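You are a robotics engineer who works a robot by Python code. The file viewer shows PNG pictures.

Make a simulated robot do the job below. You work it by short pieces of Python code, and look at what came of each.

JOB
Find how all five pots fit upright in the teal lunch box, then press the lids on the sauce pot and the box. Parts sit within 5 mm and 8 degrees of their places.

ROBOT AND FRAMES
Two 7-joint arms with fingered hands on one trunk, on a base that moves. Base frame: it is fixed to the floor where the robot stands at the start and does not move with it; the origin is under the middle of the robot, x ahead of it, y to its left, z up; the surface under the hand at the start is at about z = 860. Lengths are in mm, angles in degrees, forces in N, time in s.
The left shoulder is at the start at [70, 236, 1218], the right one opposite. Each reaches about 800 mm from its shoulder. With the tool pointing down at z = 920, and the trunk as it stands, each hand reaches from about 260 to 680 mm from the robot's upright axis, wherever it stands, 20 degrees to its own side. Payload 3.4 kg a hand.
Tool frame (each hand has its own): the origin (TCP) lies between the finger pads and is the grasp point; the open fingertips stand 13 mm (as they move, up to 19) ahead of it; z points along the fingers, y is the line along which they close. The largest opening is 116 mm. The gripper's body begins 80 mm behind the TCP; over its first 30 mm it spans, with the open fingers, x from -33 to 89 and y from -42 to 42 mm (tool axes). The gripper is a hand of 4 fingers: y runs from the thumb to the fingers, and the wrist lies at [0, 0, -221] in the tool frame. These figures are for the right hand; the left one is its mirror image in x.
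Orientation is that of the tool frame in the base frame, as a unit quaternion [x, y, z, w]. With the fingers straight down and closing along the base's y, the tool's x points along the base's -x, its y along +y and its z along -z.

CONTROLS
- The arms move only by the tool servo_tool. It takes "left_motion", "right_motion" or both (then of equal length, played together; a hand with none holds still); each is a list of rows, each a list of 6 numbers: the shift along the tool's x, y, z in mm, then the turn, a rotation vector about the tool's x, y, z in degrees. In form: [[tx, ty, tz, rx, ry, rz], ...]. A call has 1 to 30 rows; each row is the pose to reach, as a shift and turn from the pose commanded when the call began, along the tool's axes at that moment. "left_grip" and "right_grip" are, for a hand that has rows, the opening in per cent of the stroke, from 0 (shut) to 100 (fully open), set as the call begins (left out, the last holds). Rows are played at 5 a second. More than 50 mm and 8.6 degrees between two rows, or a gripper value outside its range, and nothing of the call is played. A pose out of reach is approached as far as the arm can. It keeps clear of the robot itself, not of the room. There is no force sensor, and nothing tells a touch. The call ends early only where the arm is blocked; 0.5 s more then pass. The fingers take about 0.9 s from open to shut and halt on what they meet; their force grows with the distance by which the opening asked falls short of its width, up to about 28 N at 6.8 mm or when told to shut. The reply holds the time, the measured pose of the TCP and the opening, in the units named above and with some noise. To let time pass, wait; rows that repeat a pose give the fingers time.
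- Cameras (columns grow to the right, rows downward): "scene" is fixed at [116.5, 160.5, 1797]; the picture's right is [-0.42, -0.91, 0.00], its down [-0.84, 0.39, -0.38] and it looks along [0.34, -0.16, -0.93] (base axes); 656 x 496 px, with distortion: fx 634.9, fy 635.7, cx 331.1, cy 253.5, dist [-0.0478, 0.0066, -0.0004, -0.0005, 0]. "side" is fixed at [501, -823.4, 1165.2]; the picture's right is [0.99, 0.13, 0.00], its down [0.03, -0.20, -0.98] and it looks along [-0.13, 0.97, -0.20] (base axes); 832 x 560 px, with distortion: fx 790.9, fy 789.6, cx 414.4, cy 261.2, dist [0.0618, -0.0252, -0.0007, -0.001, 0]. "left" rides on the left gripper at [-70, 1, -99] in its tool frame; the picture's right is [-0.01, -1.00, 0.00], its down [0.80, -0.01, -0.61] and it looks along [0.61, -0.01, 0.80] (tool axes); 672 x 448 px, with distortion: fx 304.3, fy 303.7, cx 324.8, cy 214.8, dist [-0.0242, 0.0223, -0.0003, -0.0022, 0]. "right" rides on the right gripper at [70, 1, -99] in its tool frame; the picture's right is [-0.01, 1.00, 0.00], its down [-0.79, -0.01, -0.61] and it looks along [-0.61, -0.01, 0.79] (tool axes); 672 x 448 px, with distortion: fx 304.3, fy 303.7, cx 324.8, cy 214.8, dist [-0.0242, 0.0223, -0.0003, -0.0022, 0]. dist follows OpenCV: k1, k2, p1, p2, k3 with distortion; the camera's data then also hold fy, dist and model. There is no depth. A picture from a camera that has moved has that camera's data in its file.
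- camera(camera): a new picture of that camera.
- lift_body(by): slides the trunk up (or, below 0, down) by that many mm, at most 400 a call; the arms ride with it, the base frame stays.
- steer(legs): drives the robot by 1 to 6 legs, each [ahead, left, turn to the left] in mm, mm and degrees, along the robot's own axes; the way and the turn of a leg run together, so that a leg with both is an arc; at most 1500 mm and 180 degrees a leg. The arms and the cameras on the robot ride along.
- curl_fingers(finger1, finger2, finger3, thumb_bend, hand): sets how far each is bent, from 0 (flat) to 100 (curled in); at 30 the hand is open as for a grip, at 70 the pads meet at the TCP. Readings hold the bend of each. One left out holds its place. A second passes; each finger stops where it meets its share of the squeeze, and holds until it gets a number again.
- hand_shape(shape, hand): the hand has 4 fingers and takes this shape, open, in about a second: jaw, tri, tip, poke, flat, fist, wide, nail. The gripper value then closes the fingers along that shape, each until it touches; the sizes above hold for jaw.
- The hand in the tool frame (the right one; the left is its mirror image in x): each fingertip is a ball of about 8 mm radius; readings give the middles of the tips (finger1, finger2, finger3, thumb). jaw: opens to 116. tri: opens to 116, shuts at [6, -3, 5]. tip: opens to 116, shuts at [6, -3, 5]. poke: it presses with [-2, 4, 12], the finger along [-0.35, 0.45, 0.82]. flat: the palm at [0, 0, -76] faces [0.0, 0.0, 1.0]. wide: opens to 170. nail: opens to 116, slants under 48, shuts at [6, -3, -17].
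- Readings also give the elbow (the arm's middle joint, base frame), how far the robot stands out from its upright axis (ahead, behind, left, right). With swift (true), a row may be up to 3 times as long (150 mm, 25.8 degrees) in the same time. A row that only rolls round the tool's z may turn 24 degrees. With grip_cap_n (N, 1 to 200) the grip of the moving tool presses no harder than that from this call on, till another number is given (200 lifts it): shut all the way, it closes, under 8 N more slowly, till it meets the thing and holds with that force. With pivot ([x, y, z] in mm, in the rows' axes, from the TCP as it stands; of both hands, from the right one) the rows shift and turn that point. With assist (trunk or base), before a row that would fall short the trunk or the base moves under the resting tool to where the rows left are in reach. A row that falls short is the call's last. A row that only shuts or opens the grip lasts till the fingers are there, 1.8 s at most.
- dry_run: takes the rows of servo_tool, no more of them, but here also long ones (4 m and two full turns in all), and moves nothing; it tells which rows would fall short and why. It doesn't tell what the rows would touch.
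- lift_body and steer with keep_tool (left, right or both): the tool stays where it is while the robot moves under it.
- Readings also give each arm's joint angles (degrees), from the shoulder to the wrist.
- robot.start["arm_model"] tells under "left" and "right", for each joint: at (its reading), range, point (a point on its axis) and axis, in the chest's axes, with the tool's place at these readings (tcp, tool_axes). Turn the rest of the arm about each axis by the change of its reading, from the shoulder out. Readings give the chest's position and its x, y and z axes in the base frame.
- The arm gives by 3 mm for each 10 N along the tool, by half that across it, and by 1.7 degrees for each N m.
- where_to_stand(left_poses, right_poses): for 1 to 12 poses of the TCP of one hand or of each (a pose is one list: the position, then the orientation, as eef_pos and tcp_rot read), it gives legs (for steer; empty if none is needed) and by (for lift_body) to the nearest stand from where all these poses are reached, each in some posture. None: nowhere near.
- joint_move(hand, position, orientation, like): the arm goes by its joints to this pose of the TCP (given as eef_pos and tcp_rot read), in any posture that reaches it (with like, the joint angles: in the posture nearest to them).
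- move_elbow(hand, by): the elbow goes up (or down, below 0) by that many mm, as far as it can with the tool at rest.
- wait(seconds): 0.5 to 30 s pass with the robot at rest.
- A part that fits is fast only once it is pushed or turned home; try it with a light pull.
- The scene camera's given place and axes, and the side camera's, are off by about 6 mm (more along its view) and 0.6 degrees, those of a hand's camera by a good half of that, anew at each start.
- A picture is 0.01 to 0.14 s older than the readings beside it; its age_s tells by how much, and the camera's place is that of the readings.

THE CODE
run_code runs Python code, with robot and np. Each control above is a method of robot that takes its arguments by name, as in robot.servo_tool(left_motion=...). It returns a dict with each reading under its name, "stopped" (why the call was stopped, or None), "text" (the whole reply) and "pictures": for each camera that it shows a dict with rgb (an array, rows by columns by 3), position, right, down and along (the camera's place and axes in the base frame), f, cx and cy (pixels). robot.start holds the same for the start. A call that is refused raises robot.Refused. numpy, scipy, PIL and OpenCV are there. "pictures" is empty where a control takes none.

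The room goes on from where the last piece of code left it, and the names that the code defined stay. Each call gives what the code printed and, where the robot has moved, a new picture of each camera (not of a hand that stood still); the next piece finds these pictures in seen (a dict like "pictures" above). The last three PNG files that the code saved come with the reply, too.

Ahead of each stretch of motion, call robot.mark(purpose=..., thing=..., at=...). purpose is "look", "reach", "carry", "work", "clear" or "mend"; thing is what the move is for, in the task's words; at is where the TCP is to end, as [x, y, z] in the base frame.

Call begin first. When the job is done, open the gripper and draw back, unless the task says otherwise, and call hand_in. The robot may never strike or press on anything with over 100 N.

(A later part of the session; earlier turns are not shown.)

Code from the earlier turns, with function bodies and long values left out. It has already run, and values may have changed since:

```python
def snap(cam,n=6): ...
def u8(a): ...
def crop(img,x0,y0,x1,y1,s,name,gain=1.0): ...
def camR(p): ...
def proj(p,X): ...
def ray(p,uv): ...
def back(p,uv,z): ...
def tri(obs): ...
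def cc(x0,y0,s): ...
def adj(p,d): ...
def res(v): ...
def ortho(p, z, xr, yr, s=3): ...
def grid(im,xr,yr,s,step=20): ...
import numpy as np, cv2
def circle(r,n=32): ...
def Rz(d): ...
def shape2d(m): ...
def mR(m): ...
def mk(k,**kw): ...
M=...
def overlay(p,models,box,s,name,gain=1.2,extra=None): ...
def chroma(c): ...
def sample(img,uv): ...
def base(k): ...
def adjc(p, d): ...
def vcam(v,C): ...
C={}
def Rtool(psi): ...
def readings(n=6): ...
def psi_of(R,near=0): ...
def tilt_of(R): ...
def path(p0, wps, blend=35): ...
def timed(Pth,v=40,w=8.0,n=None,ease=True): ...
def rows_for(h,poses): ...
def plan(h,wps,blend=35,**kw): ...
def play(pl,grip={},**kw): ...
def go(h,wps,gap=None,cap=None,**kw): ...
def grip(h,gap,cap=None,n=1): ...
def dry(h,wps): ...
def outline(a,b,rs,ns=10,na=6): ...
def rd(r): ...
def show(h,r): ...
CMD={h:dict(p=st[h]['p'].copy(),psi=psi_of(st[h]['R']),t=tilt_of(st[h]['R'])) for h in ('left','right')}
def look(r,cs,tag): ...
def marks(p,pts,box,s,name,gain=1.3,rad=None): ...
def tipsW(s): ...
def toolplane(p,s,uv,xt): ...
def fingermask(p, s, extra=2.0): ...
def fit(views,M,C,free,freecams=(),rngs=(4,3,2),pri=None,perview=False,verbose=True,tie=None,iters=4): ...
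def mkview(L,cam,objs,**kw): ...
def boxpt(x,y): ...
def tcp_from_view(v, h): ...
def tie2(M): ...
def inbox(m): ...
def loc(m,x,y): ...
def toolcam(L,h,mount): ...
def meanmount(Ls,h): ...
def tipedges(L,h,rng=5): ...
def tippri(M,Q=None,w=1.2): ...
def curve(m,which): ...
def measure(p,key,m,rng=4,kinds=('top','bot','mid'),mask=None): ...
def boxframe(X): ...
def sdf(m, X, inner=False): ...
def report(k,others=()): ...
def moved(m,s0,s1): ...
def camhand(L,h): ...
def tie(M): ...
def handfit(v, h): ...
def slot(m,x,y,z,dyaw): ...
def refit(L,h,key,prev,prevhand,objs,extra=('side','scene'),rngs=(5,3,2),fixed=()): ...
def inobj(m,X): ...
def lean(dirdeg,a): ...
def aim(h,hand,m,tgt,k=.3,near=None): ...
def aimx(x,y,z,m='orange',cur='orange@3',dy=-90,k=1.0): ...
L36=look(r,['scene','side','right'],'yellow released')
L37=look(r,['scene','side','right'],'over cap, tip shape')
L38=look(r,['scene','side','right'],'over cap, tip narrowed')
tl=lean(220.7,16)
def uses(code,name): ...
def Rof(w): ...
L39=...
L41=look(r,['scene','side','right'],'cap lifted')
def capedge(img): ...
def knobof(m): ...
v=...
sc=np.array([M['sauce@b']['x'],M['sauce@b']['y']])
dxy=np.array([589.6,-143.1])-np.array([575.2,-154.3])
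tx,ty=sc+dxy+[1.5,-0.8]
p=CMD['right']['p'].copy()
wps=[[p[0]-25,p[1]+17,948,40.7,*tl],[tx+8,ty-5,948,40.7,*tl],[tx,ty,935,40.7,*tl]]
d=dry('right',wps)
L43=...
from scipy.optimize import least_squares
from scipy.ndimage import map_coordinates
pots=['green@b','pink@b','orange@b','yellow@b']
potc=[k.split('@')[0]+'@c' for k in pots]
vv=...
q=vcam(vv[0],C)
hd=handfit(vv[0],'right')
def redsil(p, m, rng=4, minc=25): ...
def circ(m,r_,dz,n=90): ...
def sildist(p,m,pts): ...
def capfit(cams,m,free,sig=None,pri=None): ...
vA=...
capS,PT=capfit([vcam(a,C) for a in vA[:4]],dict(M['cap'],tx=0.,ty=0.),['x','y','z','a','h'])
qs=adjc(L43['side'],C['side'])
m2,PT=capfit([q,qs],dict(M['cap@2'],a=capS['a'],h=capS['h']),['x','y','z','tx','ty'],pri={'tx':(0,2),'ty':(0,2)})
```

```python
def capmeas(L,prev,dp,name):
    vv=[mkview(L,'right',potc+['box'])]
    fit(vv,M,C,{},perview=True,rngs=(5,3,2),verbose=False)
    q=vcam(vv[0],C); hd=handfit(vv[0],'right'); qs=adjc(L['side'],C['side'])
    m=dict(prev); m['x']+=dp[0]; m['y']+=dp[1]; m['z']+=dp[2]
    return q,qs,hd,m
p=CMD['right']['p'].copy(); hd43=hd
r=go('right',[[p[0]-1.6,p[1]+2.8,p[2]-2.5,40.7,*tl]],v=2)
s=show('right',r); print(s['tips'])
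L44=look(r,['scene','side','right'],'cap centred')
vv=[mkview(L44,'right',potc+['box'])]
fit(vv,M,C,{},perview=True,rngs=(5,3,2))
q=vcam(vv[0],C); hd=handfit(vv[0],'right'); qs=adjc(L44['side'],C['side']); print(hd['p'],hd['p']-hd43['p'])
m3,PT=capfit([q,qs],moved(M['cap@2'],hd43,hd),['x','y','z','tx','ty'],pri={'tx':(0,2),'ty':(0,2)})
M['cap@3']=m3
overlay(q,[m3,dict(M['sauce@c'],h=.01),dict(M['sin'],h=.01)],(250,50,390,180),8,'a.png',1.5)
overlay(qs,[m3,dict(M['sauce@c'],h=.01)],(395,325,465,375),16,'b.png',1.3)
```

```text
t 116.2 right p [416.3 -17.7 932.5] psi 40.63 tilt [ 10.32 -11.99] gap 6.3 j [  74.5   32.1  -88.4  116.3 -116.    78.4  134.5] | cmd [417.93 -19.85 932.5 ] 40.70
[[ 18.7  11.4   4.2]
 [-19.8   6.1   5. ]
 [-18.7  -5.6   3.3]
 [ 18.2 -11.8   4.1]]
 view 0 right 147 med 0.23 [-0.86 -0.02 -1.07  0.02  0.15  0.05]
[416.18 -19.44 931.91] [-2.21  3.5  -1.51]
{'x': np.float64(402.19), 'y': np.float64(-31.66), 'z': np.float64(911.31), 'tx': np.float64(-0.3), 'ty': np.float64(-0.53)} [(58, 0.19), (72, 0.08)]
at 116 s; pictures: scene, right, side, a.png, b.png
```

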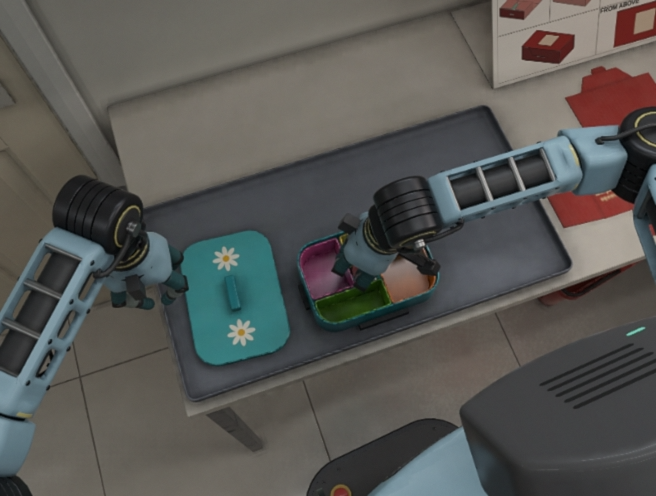

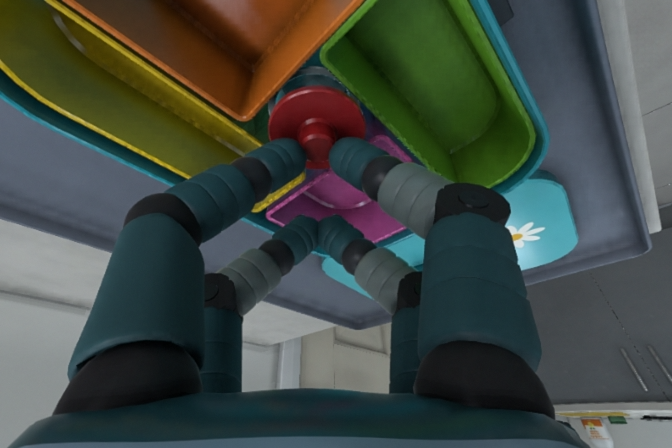

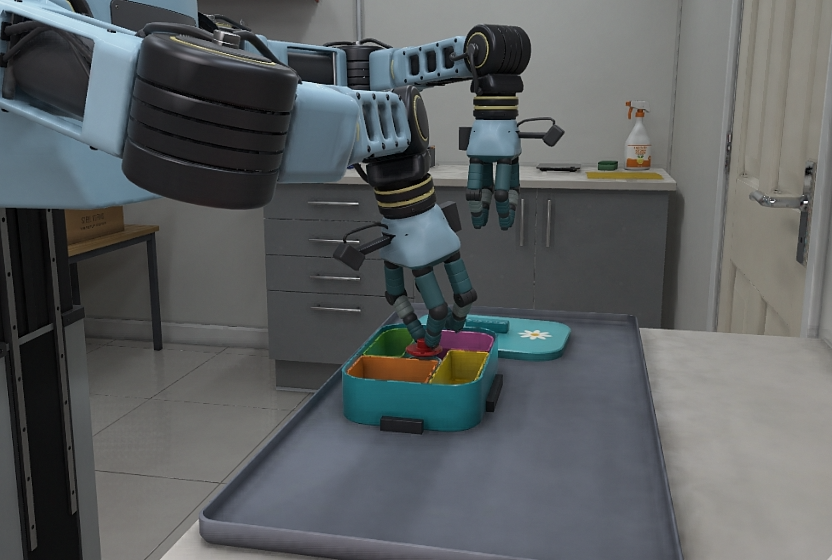

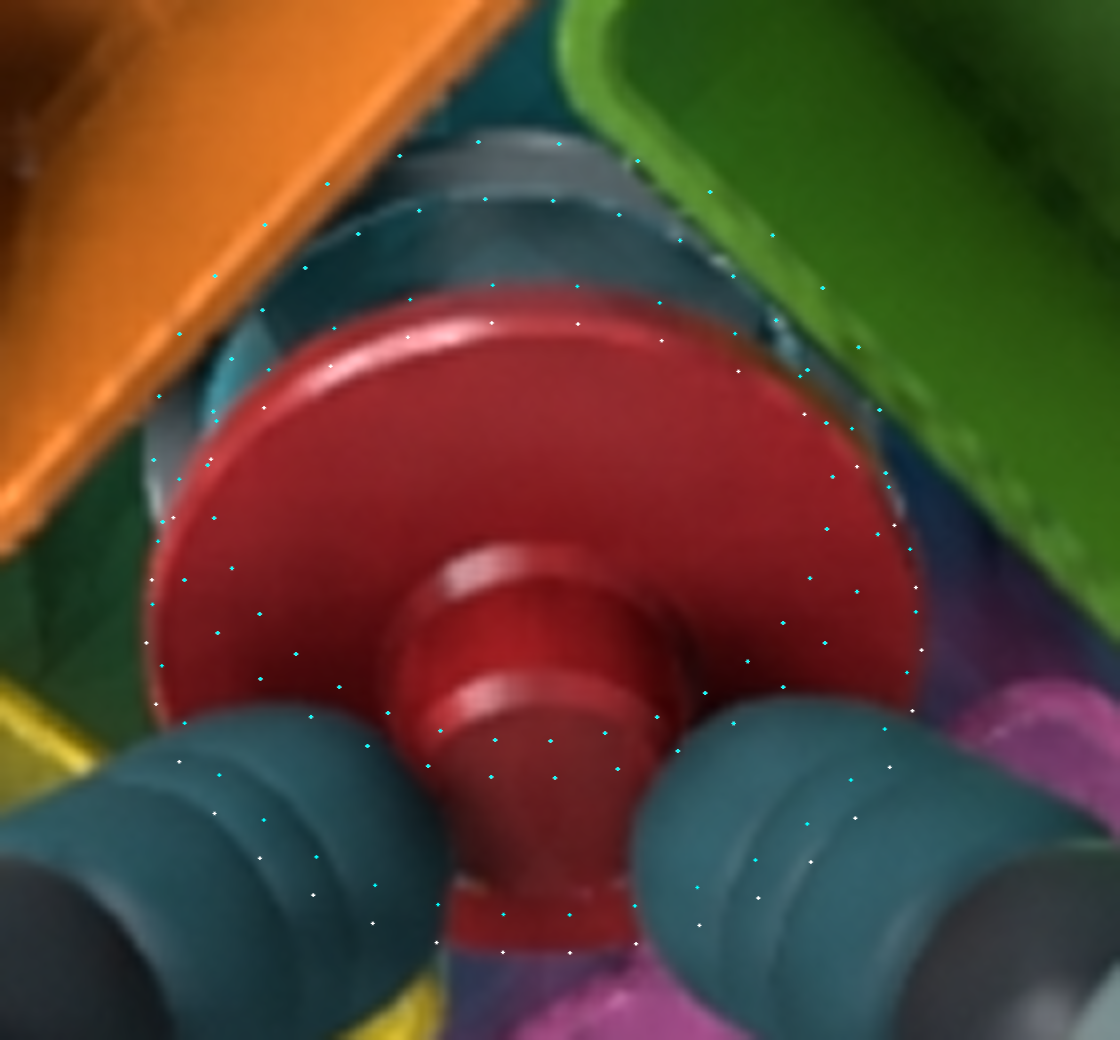

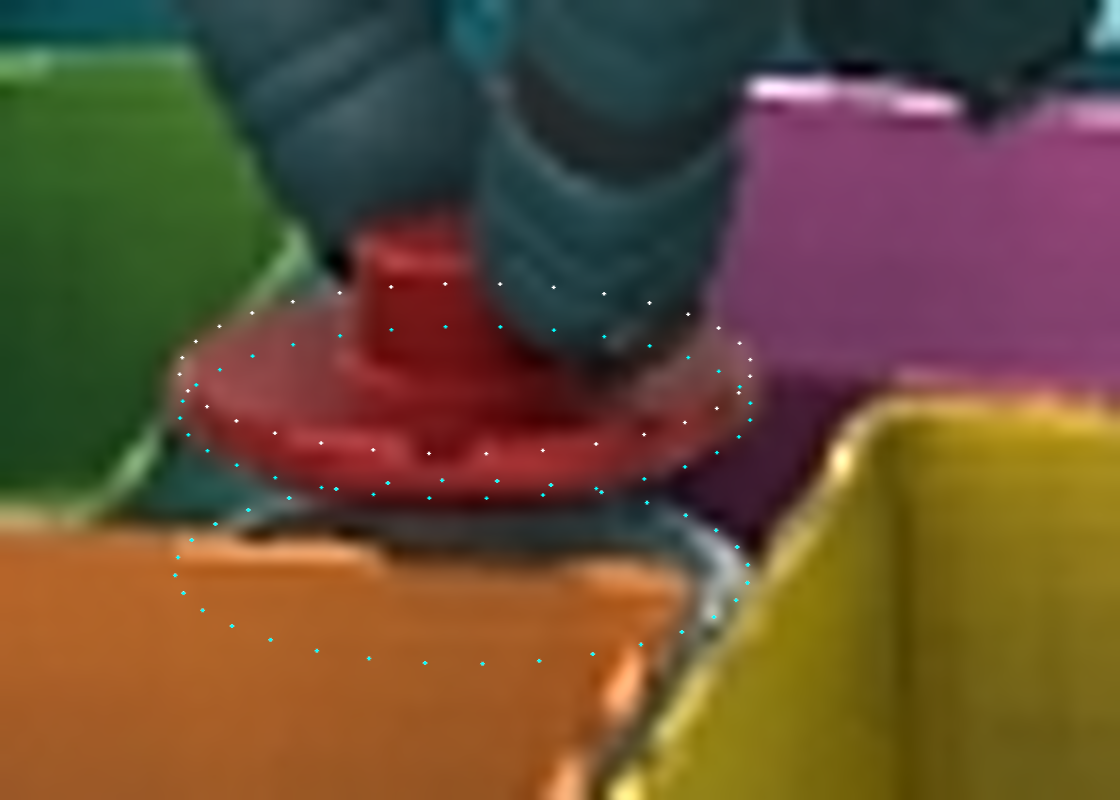

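```python
def capstep(L,prevkey,key,hprev):
    vv=[mkview(L,'right',potc+['box'])]
    fit(vv,M,C,{},perview=True,rngs=(5,3,2))
    q=vcam(vv[0],C); hd=handfit(vv[0],'right'); qs=adjc(L['side'],C['side']); print('hand',hd['p'],hd['p']-hprev['p'],tilt_of(hd['R']))
    m0=moved(M[prevkey],hprev,hd); print('pred',[round(m0[k],2) for k in 'xyz'])
    m,PT=capfit([q,qs],m0,['x','y','z','tx','ty'],pri={'tx':(0,3),'ty':(0,3)}); M[key]=m
    overlay(q,[m,dict(M['sauce@c'],h=.01)],(250,50,390,180),8,'a.png',1.5)
    overlay(qs,[m,dict(M['sauce@c'],h=.01)],(395,325,465,375),16,'b.png',1.3)
    return hd
p=CMD['right']['p'].copy()
r=go('right',[[p[0]+1.0,p[1]-0.8,p[2]-1.5,40.7,*tl],[p[0]+1.0,p[1]-0.8,p[2]-6.5,40.7,*tl]],v=2,blend=0.5)
s=show('right',r); print(s['tips'])
L45=look(r,['scene','side','right'],'cap in hole')
hd=capstep(L45,'cap@3','cap@4',hd)
```

```text
t 118.0 right p [417.9 -20.7 927.4] psi 40.63 tilt [ 10.32 -11.99] gap 3.9 j [  73.9   32.3  -88.8  115.9 -116.6   77.7  134.1] | cmd [418.93 -20.65 926.  ] 40.70
[[ 19.1   7.1   3.3]
 [-19.8   6.1   5. ]
 [-18.7  -5.6   3.3]
 [ 18.   -8.1   3.3]]
 view 0 right 142 med 0.18 [-0.24 -0.36 -0.58  0.1   0.11  0.07]
hand [417.36 -20.61 926.27] [ 1.18 -1.17 -5.64] [ 10.26 -11.89]
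pred [np.float64(403.33), np.float64(-32.84), np.float64(905.71)]
{'x': np.float64(401.62), 'y': np.float64(-34.46), 'z': np.float64(907.99), 'tx': np.float64(-1.31), 'ty': np.float64(-0.97)} [(44, 0.3), (26, 0.24)]
at 118 s; pictures: scene, right, side, a.png, b.png
```

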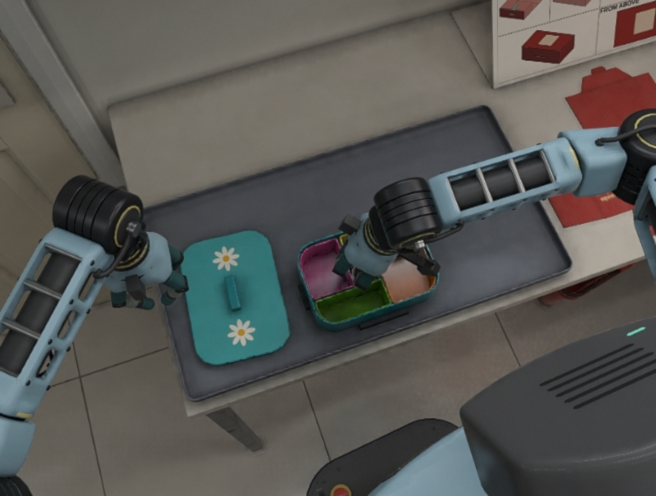

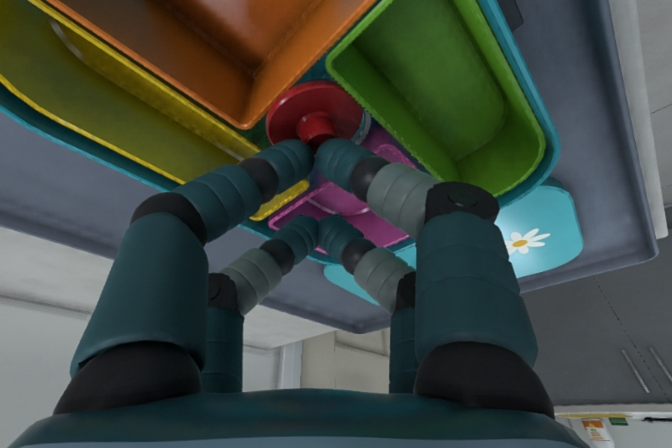

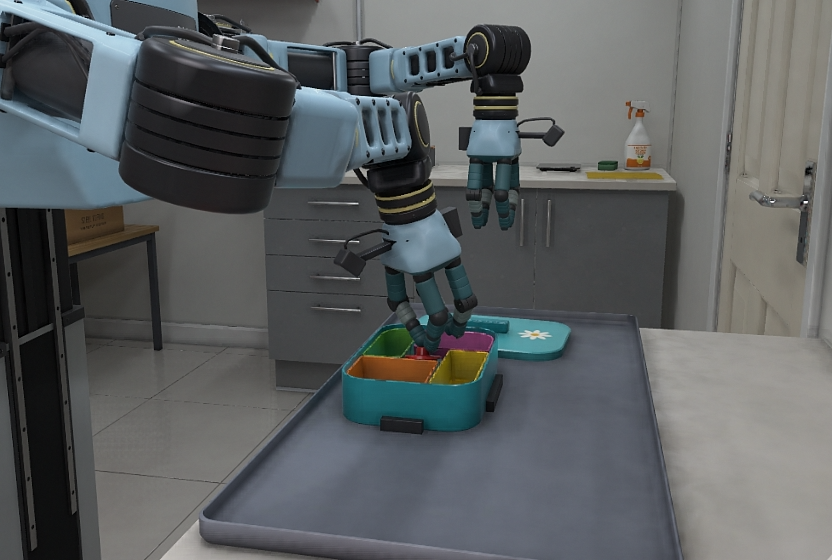

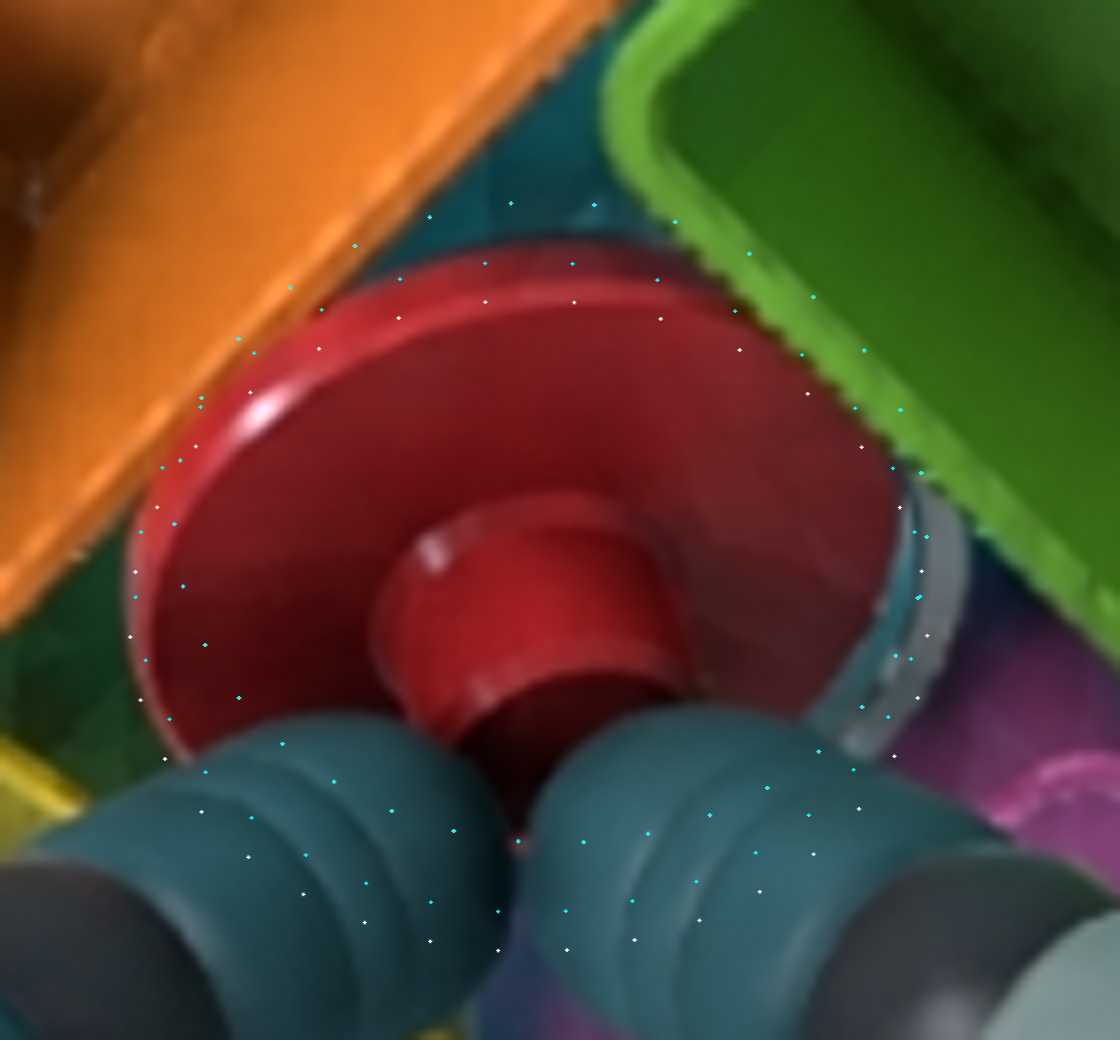

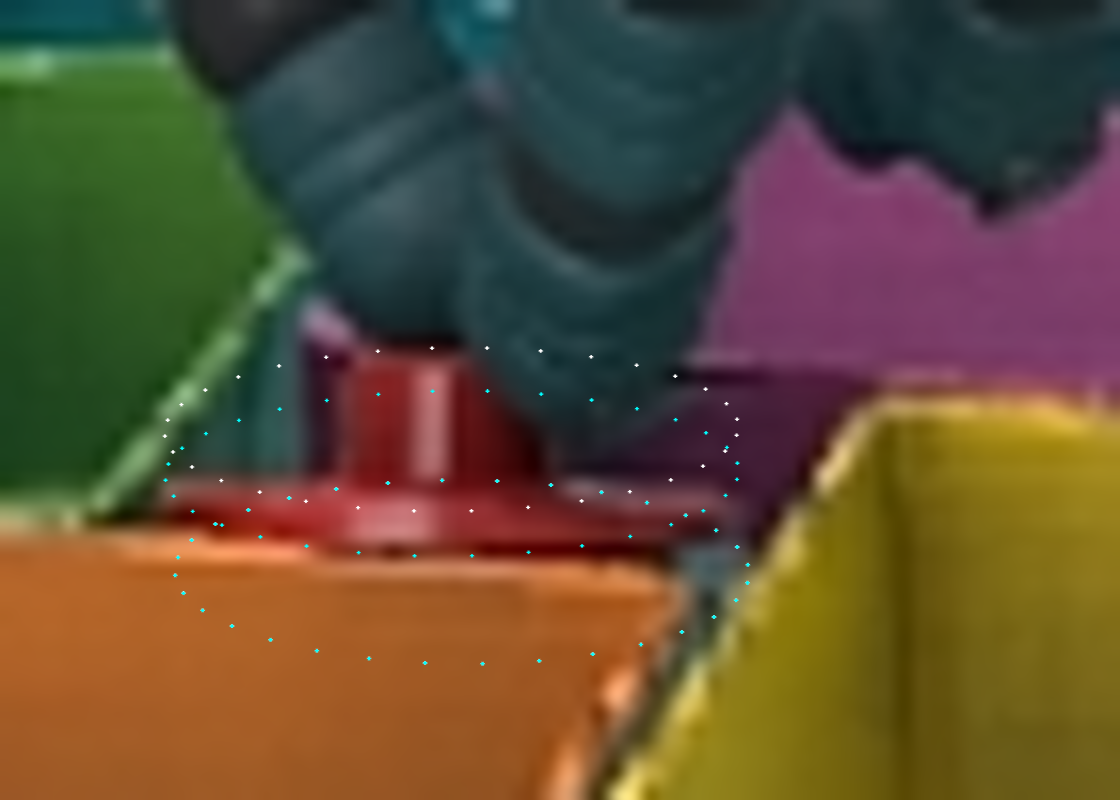

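```python
vv=[mkview(L45,'right',potc+['box'])]
fit(vv,M,C,{},perview=True,rngs=(5,3,2))
q=vcam(vv[0],C); hd=handfit(vv[0],'right'); qs=adjc(snap('side',12),C['side'])
m,PT=capfit([q,qs],dict(M['cap@3'],x=401.5,y=-35,z=903.5,tx=-18,ty=-2),['x','y','z','tx','ty'])
m,PT=capfit([q,qs],m,['x','y','z','tx','ty'])
M['cap@4']=m
# sauce rim from points picked on its visible arcs
def pix(zx,zy,x0=250,y0=50,s=8): return np.array([(zx+.5)/s-.5+x0,(zy+.5)/s-.5+y0])
outer=[pix(968,560),pix(962,620),pix(935,680),pix(900,730),pix(960,520)]
inner=[pix(922,540),pix(915,600),pix(890,660),pix(850,720)]
def onz(p,uv,z):
    d=ray(p,np.atleast_2d(uv)); d=np.atleast_2d(d); return p['position']+d*((z-p['position'][2])/d[:,2])[:,None]
Xo=onz(q,np.array(outer),897.7); Xi=onz(q,np.array(inner),897.7); print(Xo,Xi)
so=least_squares(lambda c: np.r_[np.linalg.norm(Xo[:,:2]-c,axis=1)-19.1,np.linalg.norm(Xi[:,:2]-c,axis=1)-16.3],[402,-31]); print(so.x,so.fun)
M['sauce@d']=dict(M['sauce@c'],x=so.x[0],y=so.x[1]); print(inbox(M['sauce@d']))
overlay(q,[m,knobof(m),dict(M['sauce@d'],h=.01),dict(M['orange@c'],h=.01,tp=0),dict(M['green@c'],h=.01,tp=0)],(250,50,390,180),8,'a.png',1.8)
overlay(qs,[m,knobof(m),dict(M['sauce@d'],h=.01)],(395,325,465,375),16,'b.png',1.6)
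crop(L45['right']['rgb'],250,50,390,180,8,'c.png',2.2)
TW=hd['p']+L45['r']['right']['tips']@hd['R'].T; print(TW); print(knobof(m))
```

```text
view 0 right 142 med 0.18 [-0.24 -0.36 -0.58  0.1   0.11  0.07]
{'x': np.float64(402.09), 'y': np.float64(-34.53), 'z': np.float64(903.39), 'tx': np.float64(-16.32), 'ty': np.float64(-0.82)} [(39, 0.22), (52, 0.27)]
{'x': np.float64(402.07), 'y': np.float64(-34.53), 'z': np.float64(903.4), 'tx': np.float64(-16.34), 'ty': np.float64(-0.7)} [(37, 0.24), (51, 0.26)]
[[388.31 -16.82 897.7 ]
 [391.04 -14.33 897.7 ]
 [394.63 -12.56 897.7 ]
 [398.2  -11.55 897.7 ]
 [386.95 -18.88 897.7 ]] [[389.01 -19.47 897.7 ]
 [391.77 -17.1  897.7 ]
 [395.28 -15.34 897.7 ]
 [399.48 -14.11 897.7 ]]
[401.75 -30.25] [-0.1   0.09 -0.04 -0.07 -0.44  0.39  0.21 -0.04 -0.  ]
[ -7.51  -3.21 -12.82   4.28]
[[399.47 -26.64 917.93]
 [428.85  -2.67 926.82]
 [435.33 -12.53 928.16]
 [410.19 -37.47 918.22]]
{'kind': 'cyl', 'x': np.float64(401.9604523898258), 'y': np.float64(-31.912737868638615), 'z': np.float64(912.3203872913724), 'yaw': np.float64(0.06697792328451621), 'a': 13.4, 'w': 3, 'h': 9.3, 'tp': 0, 'tx': np.float64(-16.341125543117435), 'ty': np.float64(-0.7014458241428511)}
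at 118 s; pictures: a.png, b.png, c.png
```

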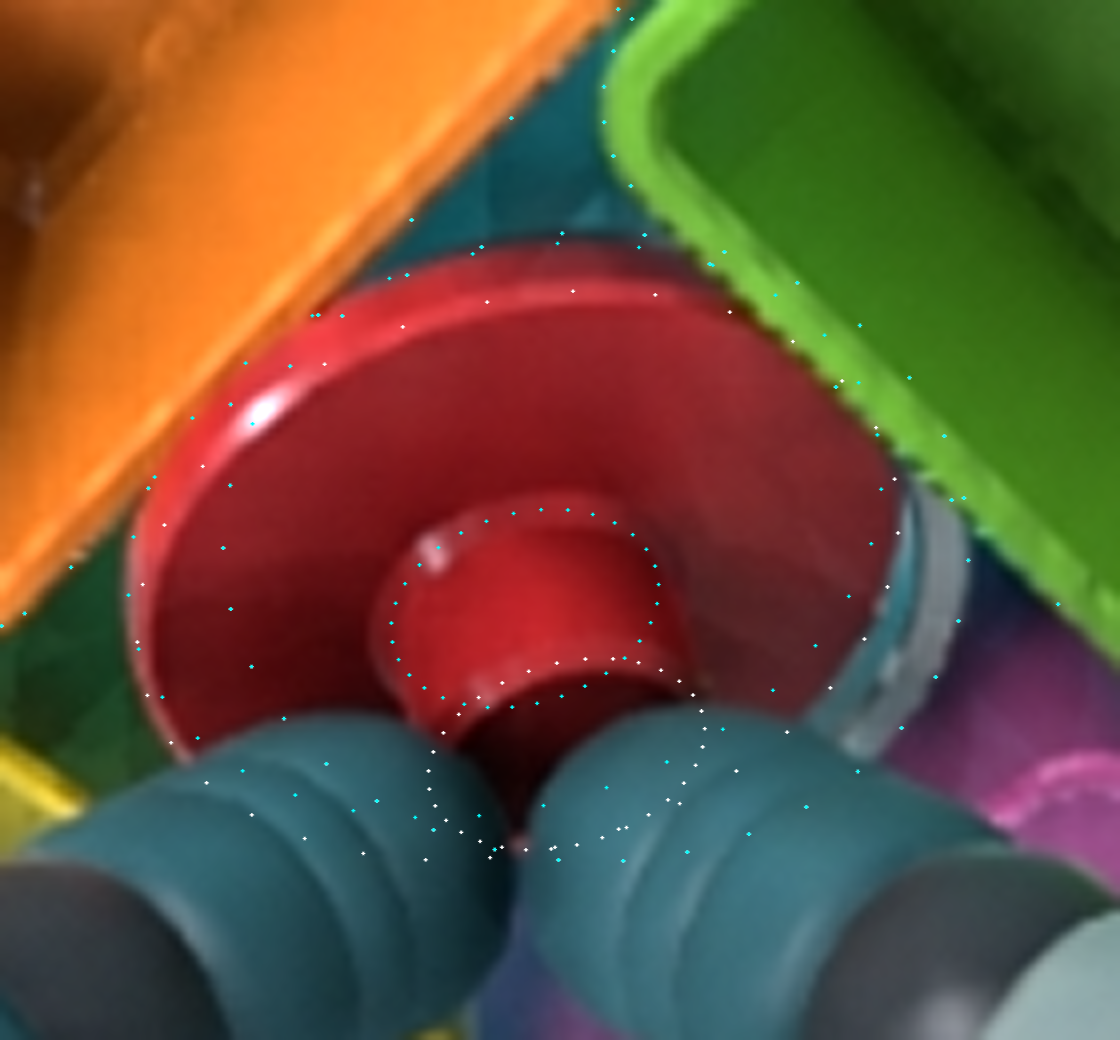

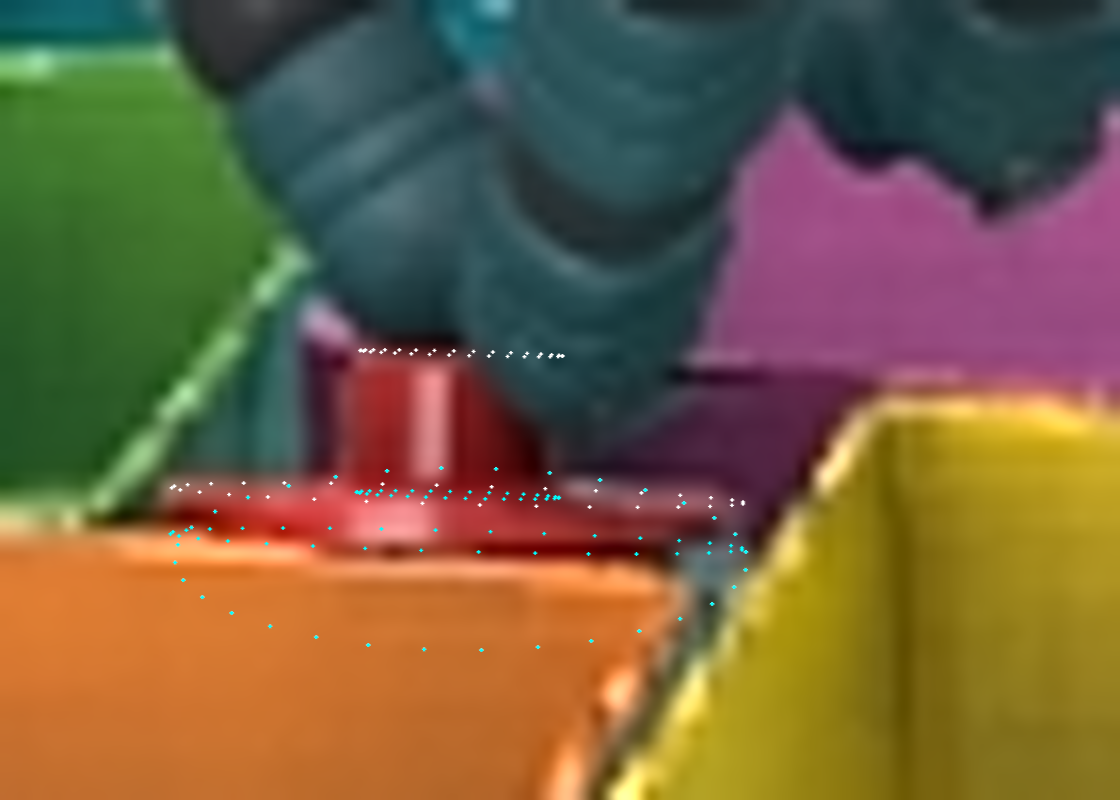

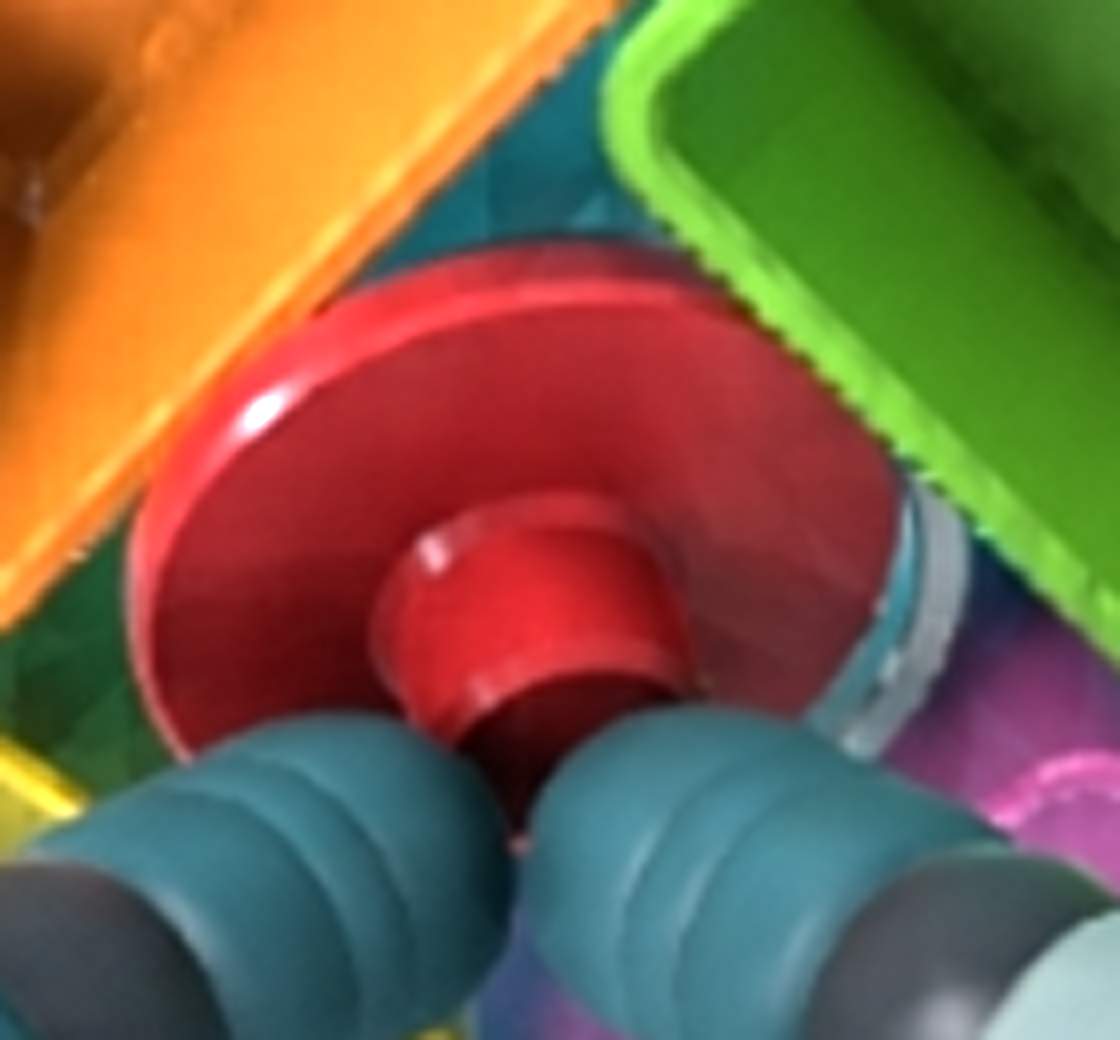

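```python
robot.mark(purpose='mend',thing='sauce pot lid',at=[398.,-16.,922.])
p=CMD['right']['p'].copy()
thumbT=np.array([19,-26.,4.9])
cur=hd['p']+hd['R']@thumbT; print(cur)
dp=np.array([402.,-47.5,922.])-cur; print(dp)
r=go('right',[[p[0],p[1],p[2]+6,40.7,*tl],[p[0]+dp[0],p[1]+dp[1],p[2]+dp[2]+1,40.7,*tl]],gap=36,v=5,blend=4)
s=show('right',r); print(s['tips'])
L46=look(r,['scene','side','right'],'thumb behind knob')
def capstate(L,prevkey,key,box=(230,50,400,190)):
    vv=[mkview(L,'right',potc+['box'])]
    fit(vv,M,C,{},perview=True,rngs=(5,3,2))
    q=vcam(vv[0],C); hd=handfit(vv[0],'right'); qs=adjc(L['side'],C['side'])
    m,PT=capfit([q,qs],M[prevkey],['x','y','z','tx','ty']); m,PT=capfit([q,qs],m,['x','y','z','tx','ty']); M[key]=m
    TW=hd['p']+L['r']['right']['tips']@hd['R'].T; print('hand',hd['p'],'tips',TW[[0,3]])
    uv=proj(q,np.array([[m['x'],m['y'],m['z']]]))[0].round().astype(int)
    overlay(q,[m,knobof(m),dict(M['sauce@d'],h=.01)],(uv[0]-80,max(0,uv[1]-65),uv[0]+80,uv[1]+75),7,'a.png',1.7)
    overlay(qs,[m,knobof(m),dict(M['sauce@d'],h=.01)],(395,325,465,375),16,'b.png',1.5)
    return q,qs,hd
q,qs,hd=capstate(L46,'cap@4','cap@5')
```

```text
[421.46 -51.38 916.4 ]
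[-19.46   3.88   5.6 ]
t 119.8 right p [397.4 -15.6 931.3] psi 40.79 tilt [ 10.34 -11.98] gap 35.4 j [  73.8   32.   -88.7  119.6 -117.4   79.6  137.7] | cmd [399.46 -16.77 932.6 ] 40.70
[[ 18.2  26.4   4.3]
 [-18.5  25.4   5. ]
 [-18.6 -25.4   5.1]
 [ 18.1 -25.4   5.4]]
 view 0 right 152 med 0.20 [-0.02 -0.34  0.21  0.09  0.09  0.06]
{'x': np.float64(402.18), 'y': np.float64(-34.7), 'z': np.float64(903.29), 'tx': np.float64(-16.32), 'ty': np.float64(-0.06)} [(55, 0.13), (61, 0.24)]
{'x': np.float64(402.18), 'y': np.float64(-34.7), 'z': np.float64(903.29), 'tx': np.float64(-16.32), 'ty': np.float64(-0.05)} [(55, 0.13), (61, 0.24)]
hand [398.35 -15.53 931.65] tips [[368.75  -6.2  922.53]
 [402.87 -45.18 921.53]]
at 120 s; pictures: scene, right, side, a.png, b.png
```

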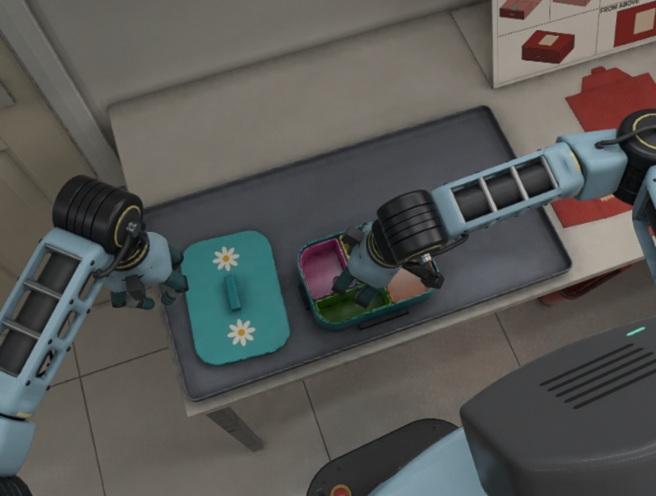

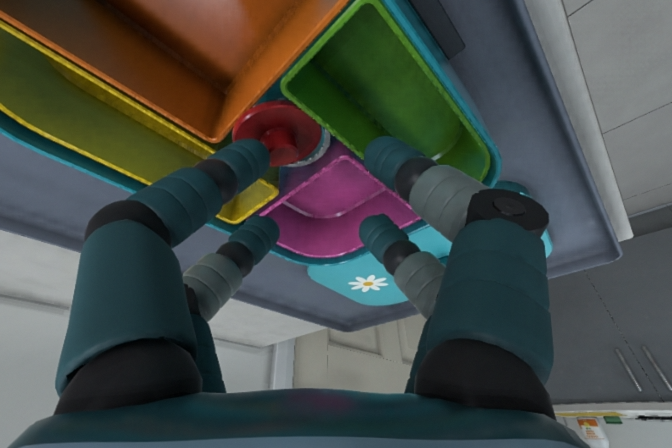

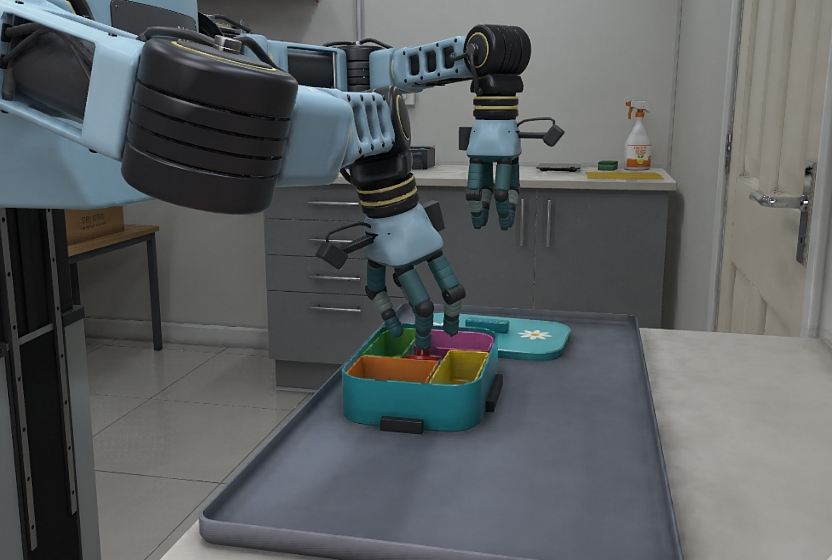

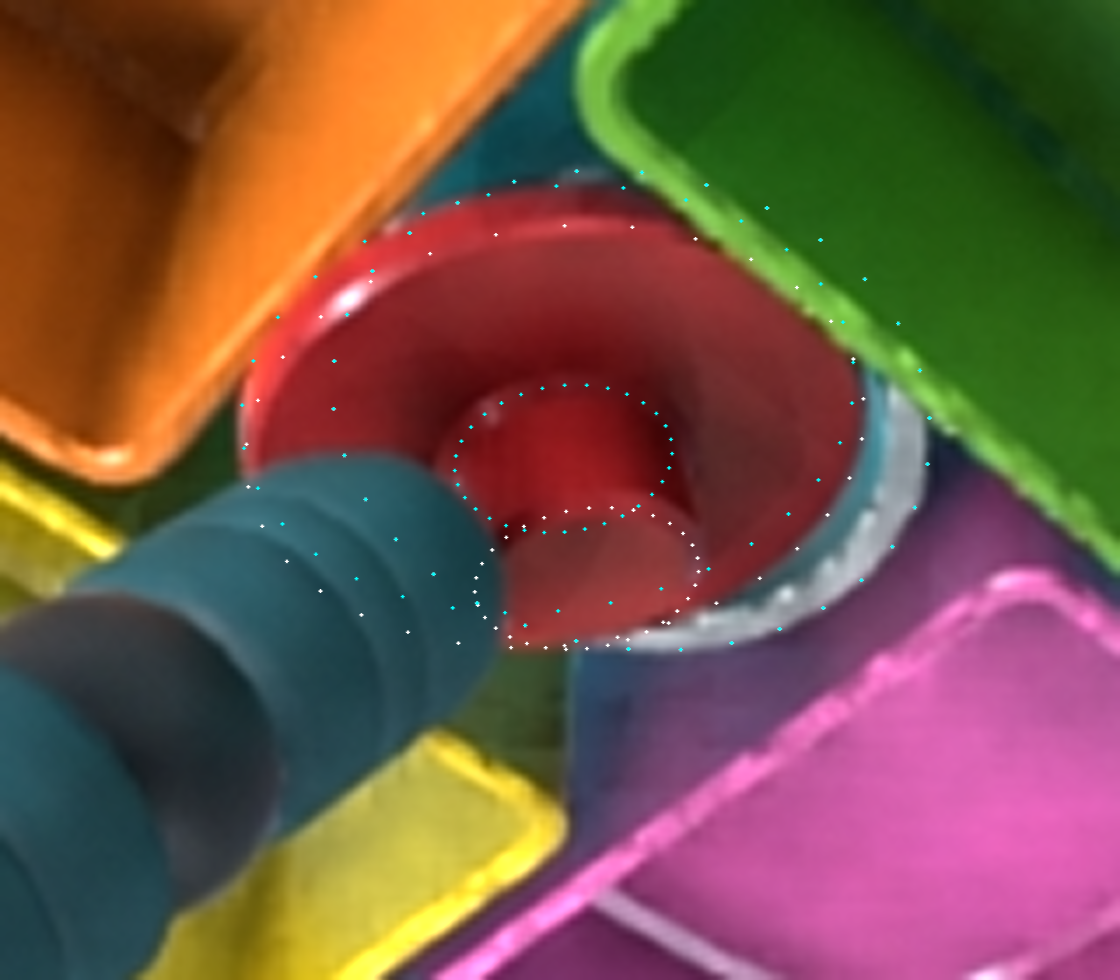

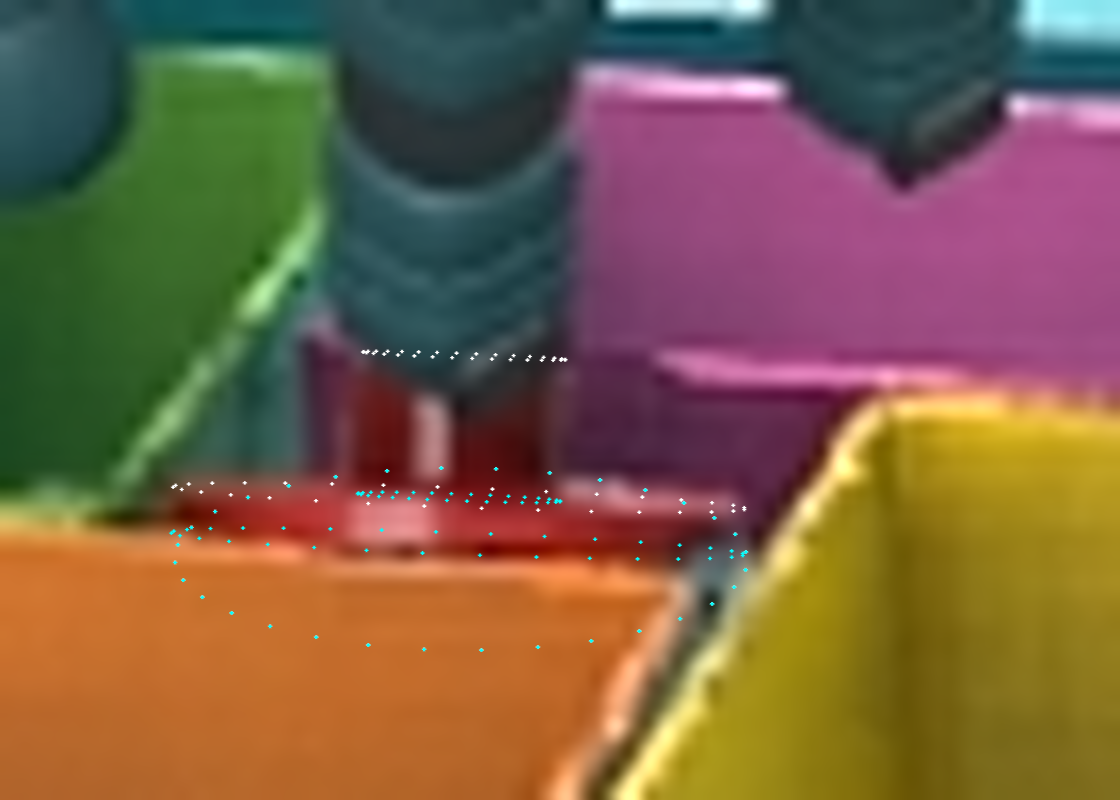

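```python
p=CMD['right']['p'].copy()
r=go('right',[[p[0]-0.2,p[1]-0.5,p[2]-5.2,40.7,*tl],[p[0]-0.2,p[1]+3.0,p[2]-6.6,40.7,*tl]],v=2,blend=0.5)
s=show('right',r); print(s['tips'])
L47=look(r,['scene','side','right'],'nudged')
q,qs,hd=capstate(L47,'cap@5','cap@6')
```

```text
t 121.6 right p [397.3 -13.6 927.3] psi 40.91 tilt [ 10.25 -12.01] gap 36.5 j [  73.3   31.5  -89.2  119.2 -118.2   79.4  138. ] | cmd [399.26 -13.77 926.  ] 40.70
[[ 18.2  26.4   4.3]
 [-18.5  25.4   5. ]
 [-18.6 -25.4   5.1]
 [ 19.7 -25.7   5.1]]
 view 0 right 157 med 0.20 [ 0.03 -0.39  1.48  0.07  0.08  0.04]
{'x': np.float64(402.5), 'y': np.float64(-34.06), 'z': np.float64(902.92), 'tx': np.float64(-15.93), 'ty': np.float64(1.07)} [(54, 0.11), (69, 0.25)]
{'x': np.float64(402.49), 'y': np.float64(-34.06), 'z': np.float64(902.93), 'tx': np.float64(-15.95), 'ty': np.float64(1.05)} [(55, 0.11), (69, 0.26)]
hand [397.18 -13.73 926.57] tips [[367.56  -4.43 917.46]
 [400.68 -44.67 916.32]]
at 122 s; pictures: scene, right, side, a.png, b.png
```

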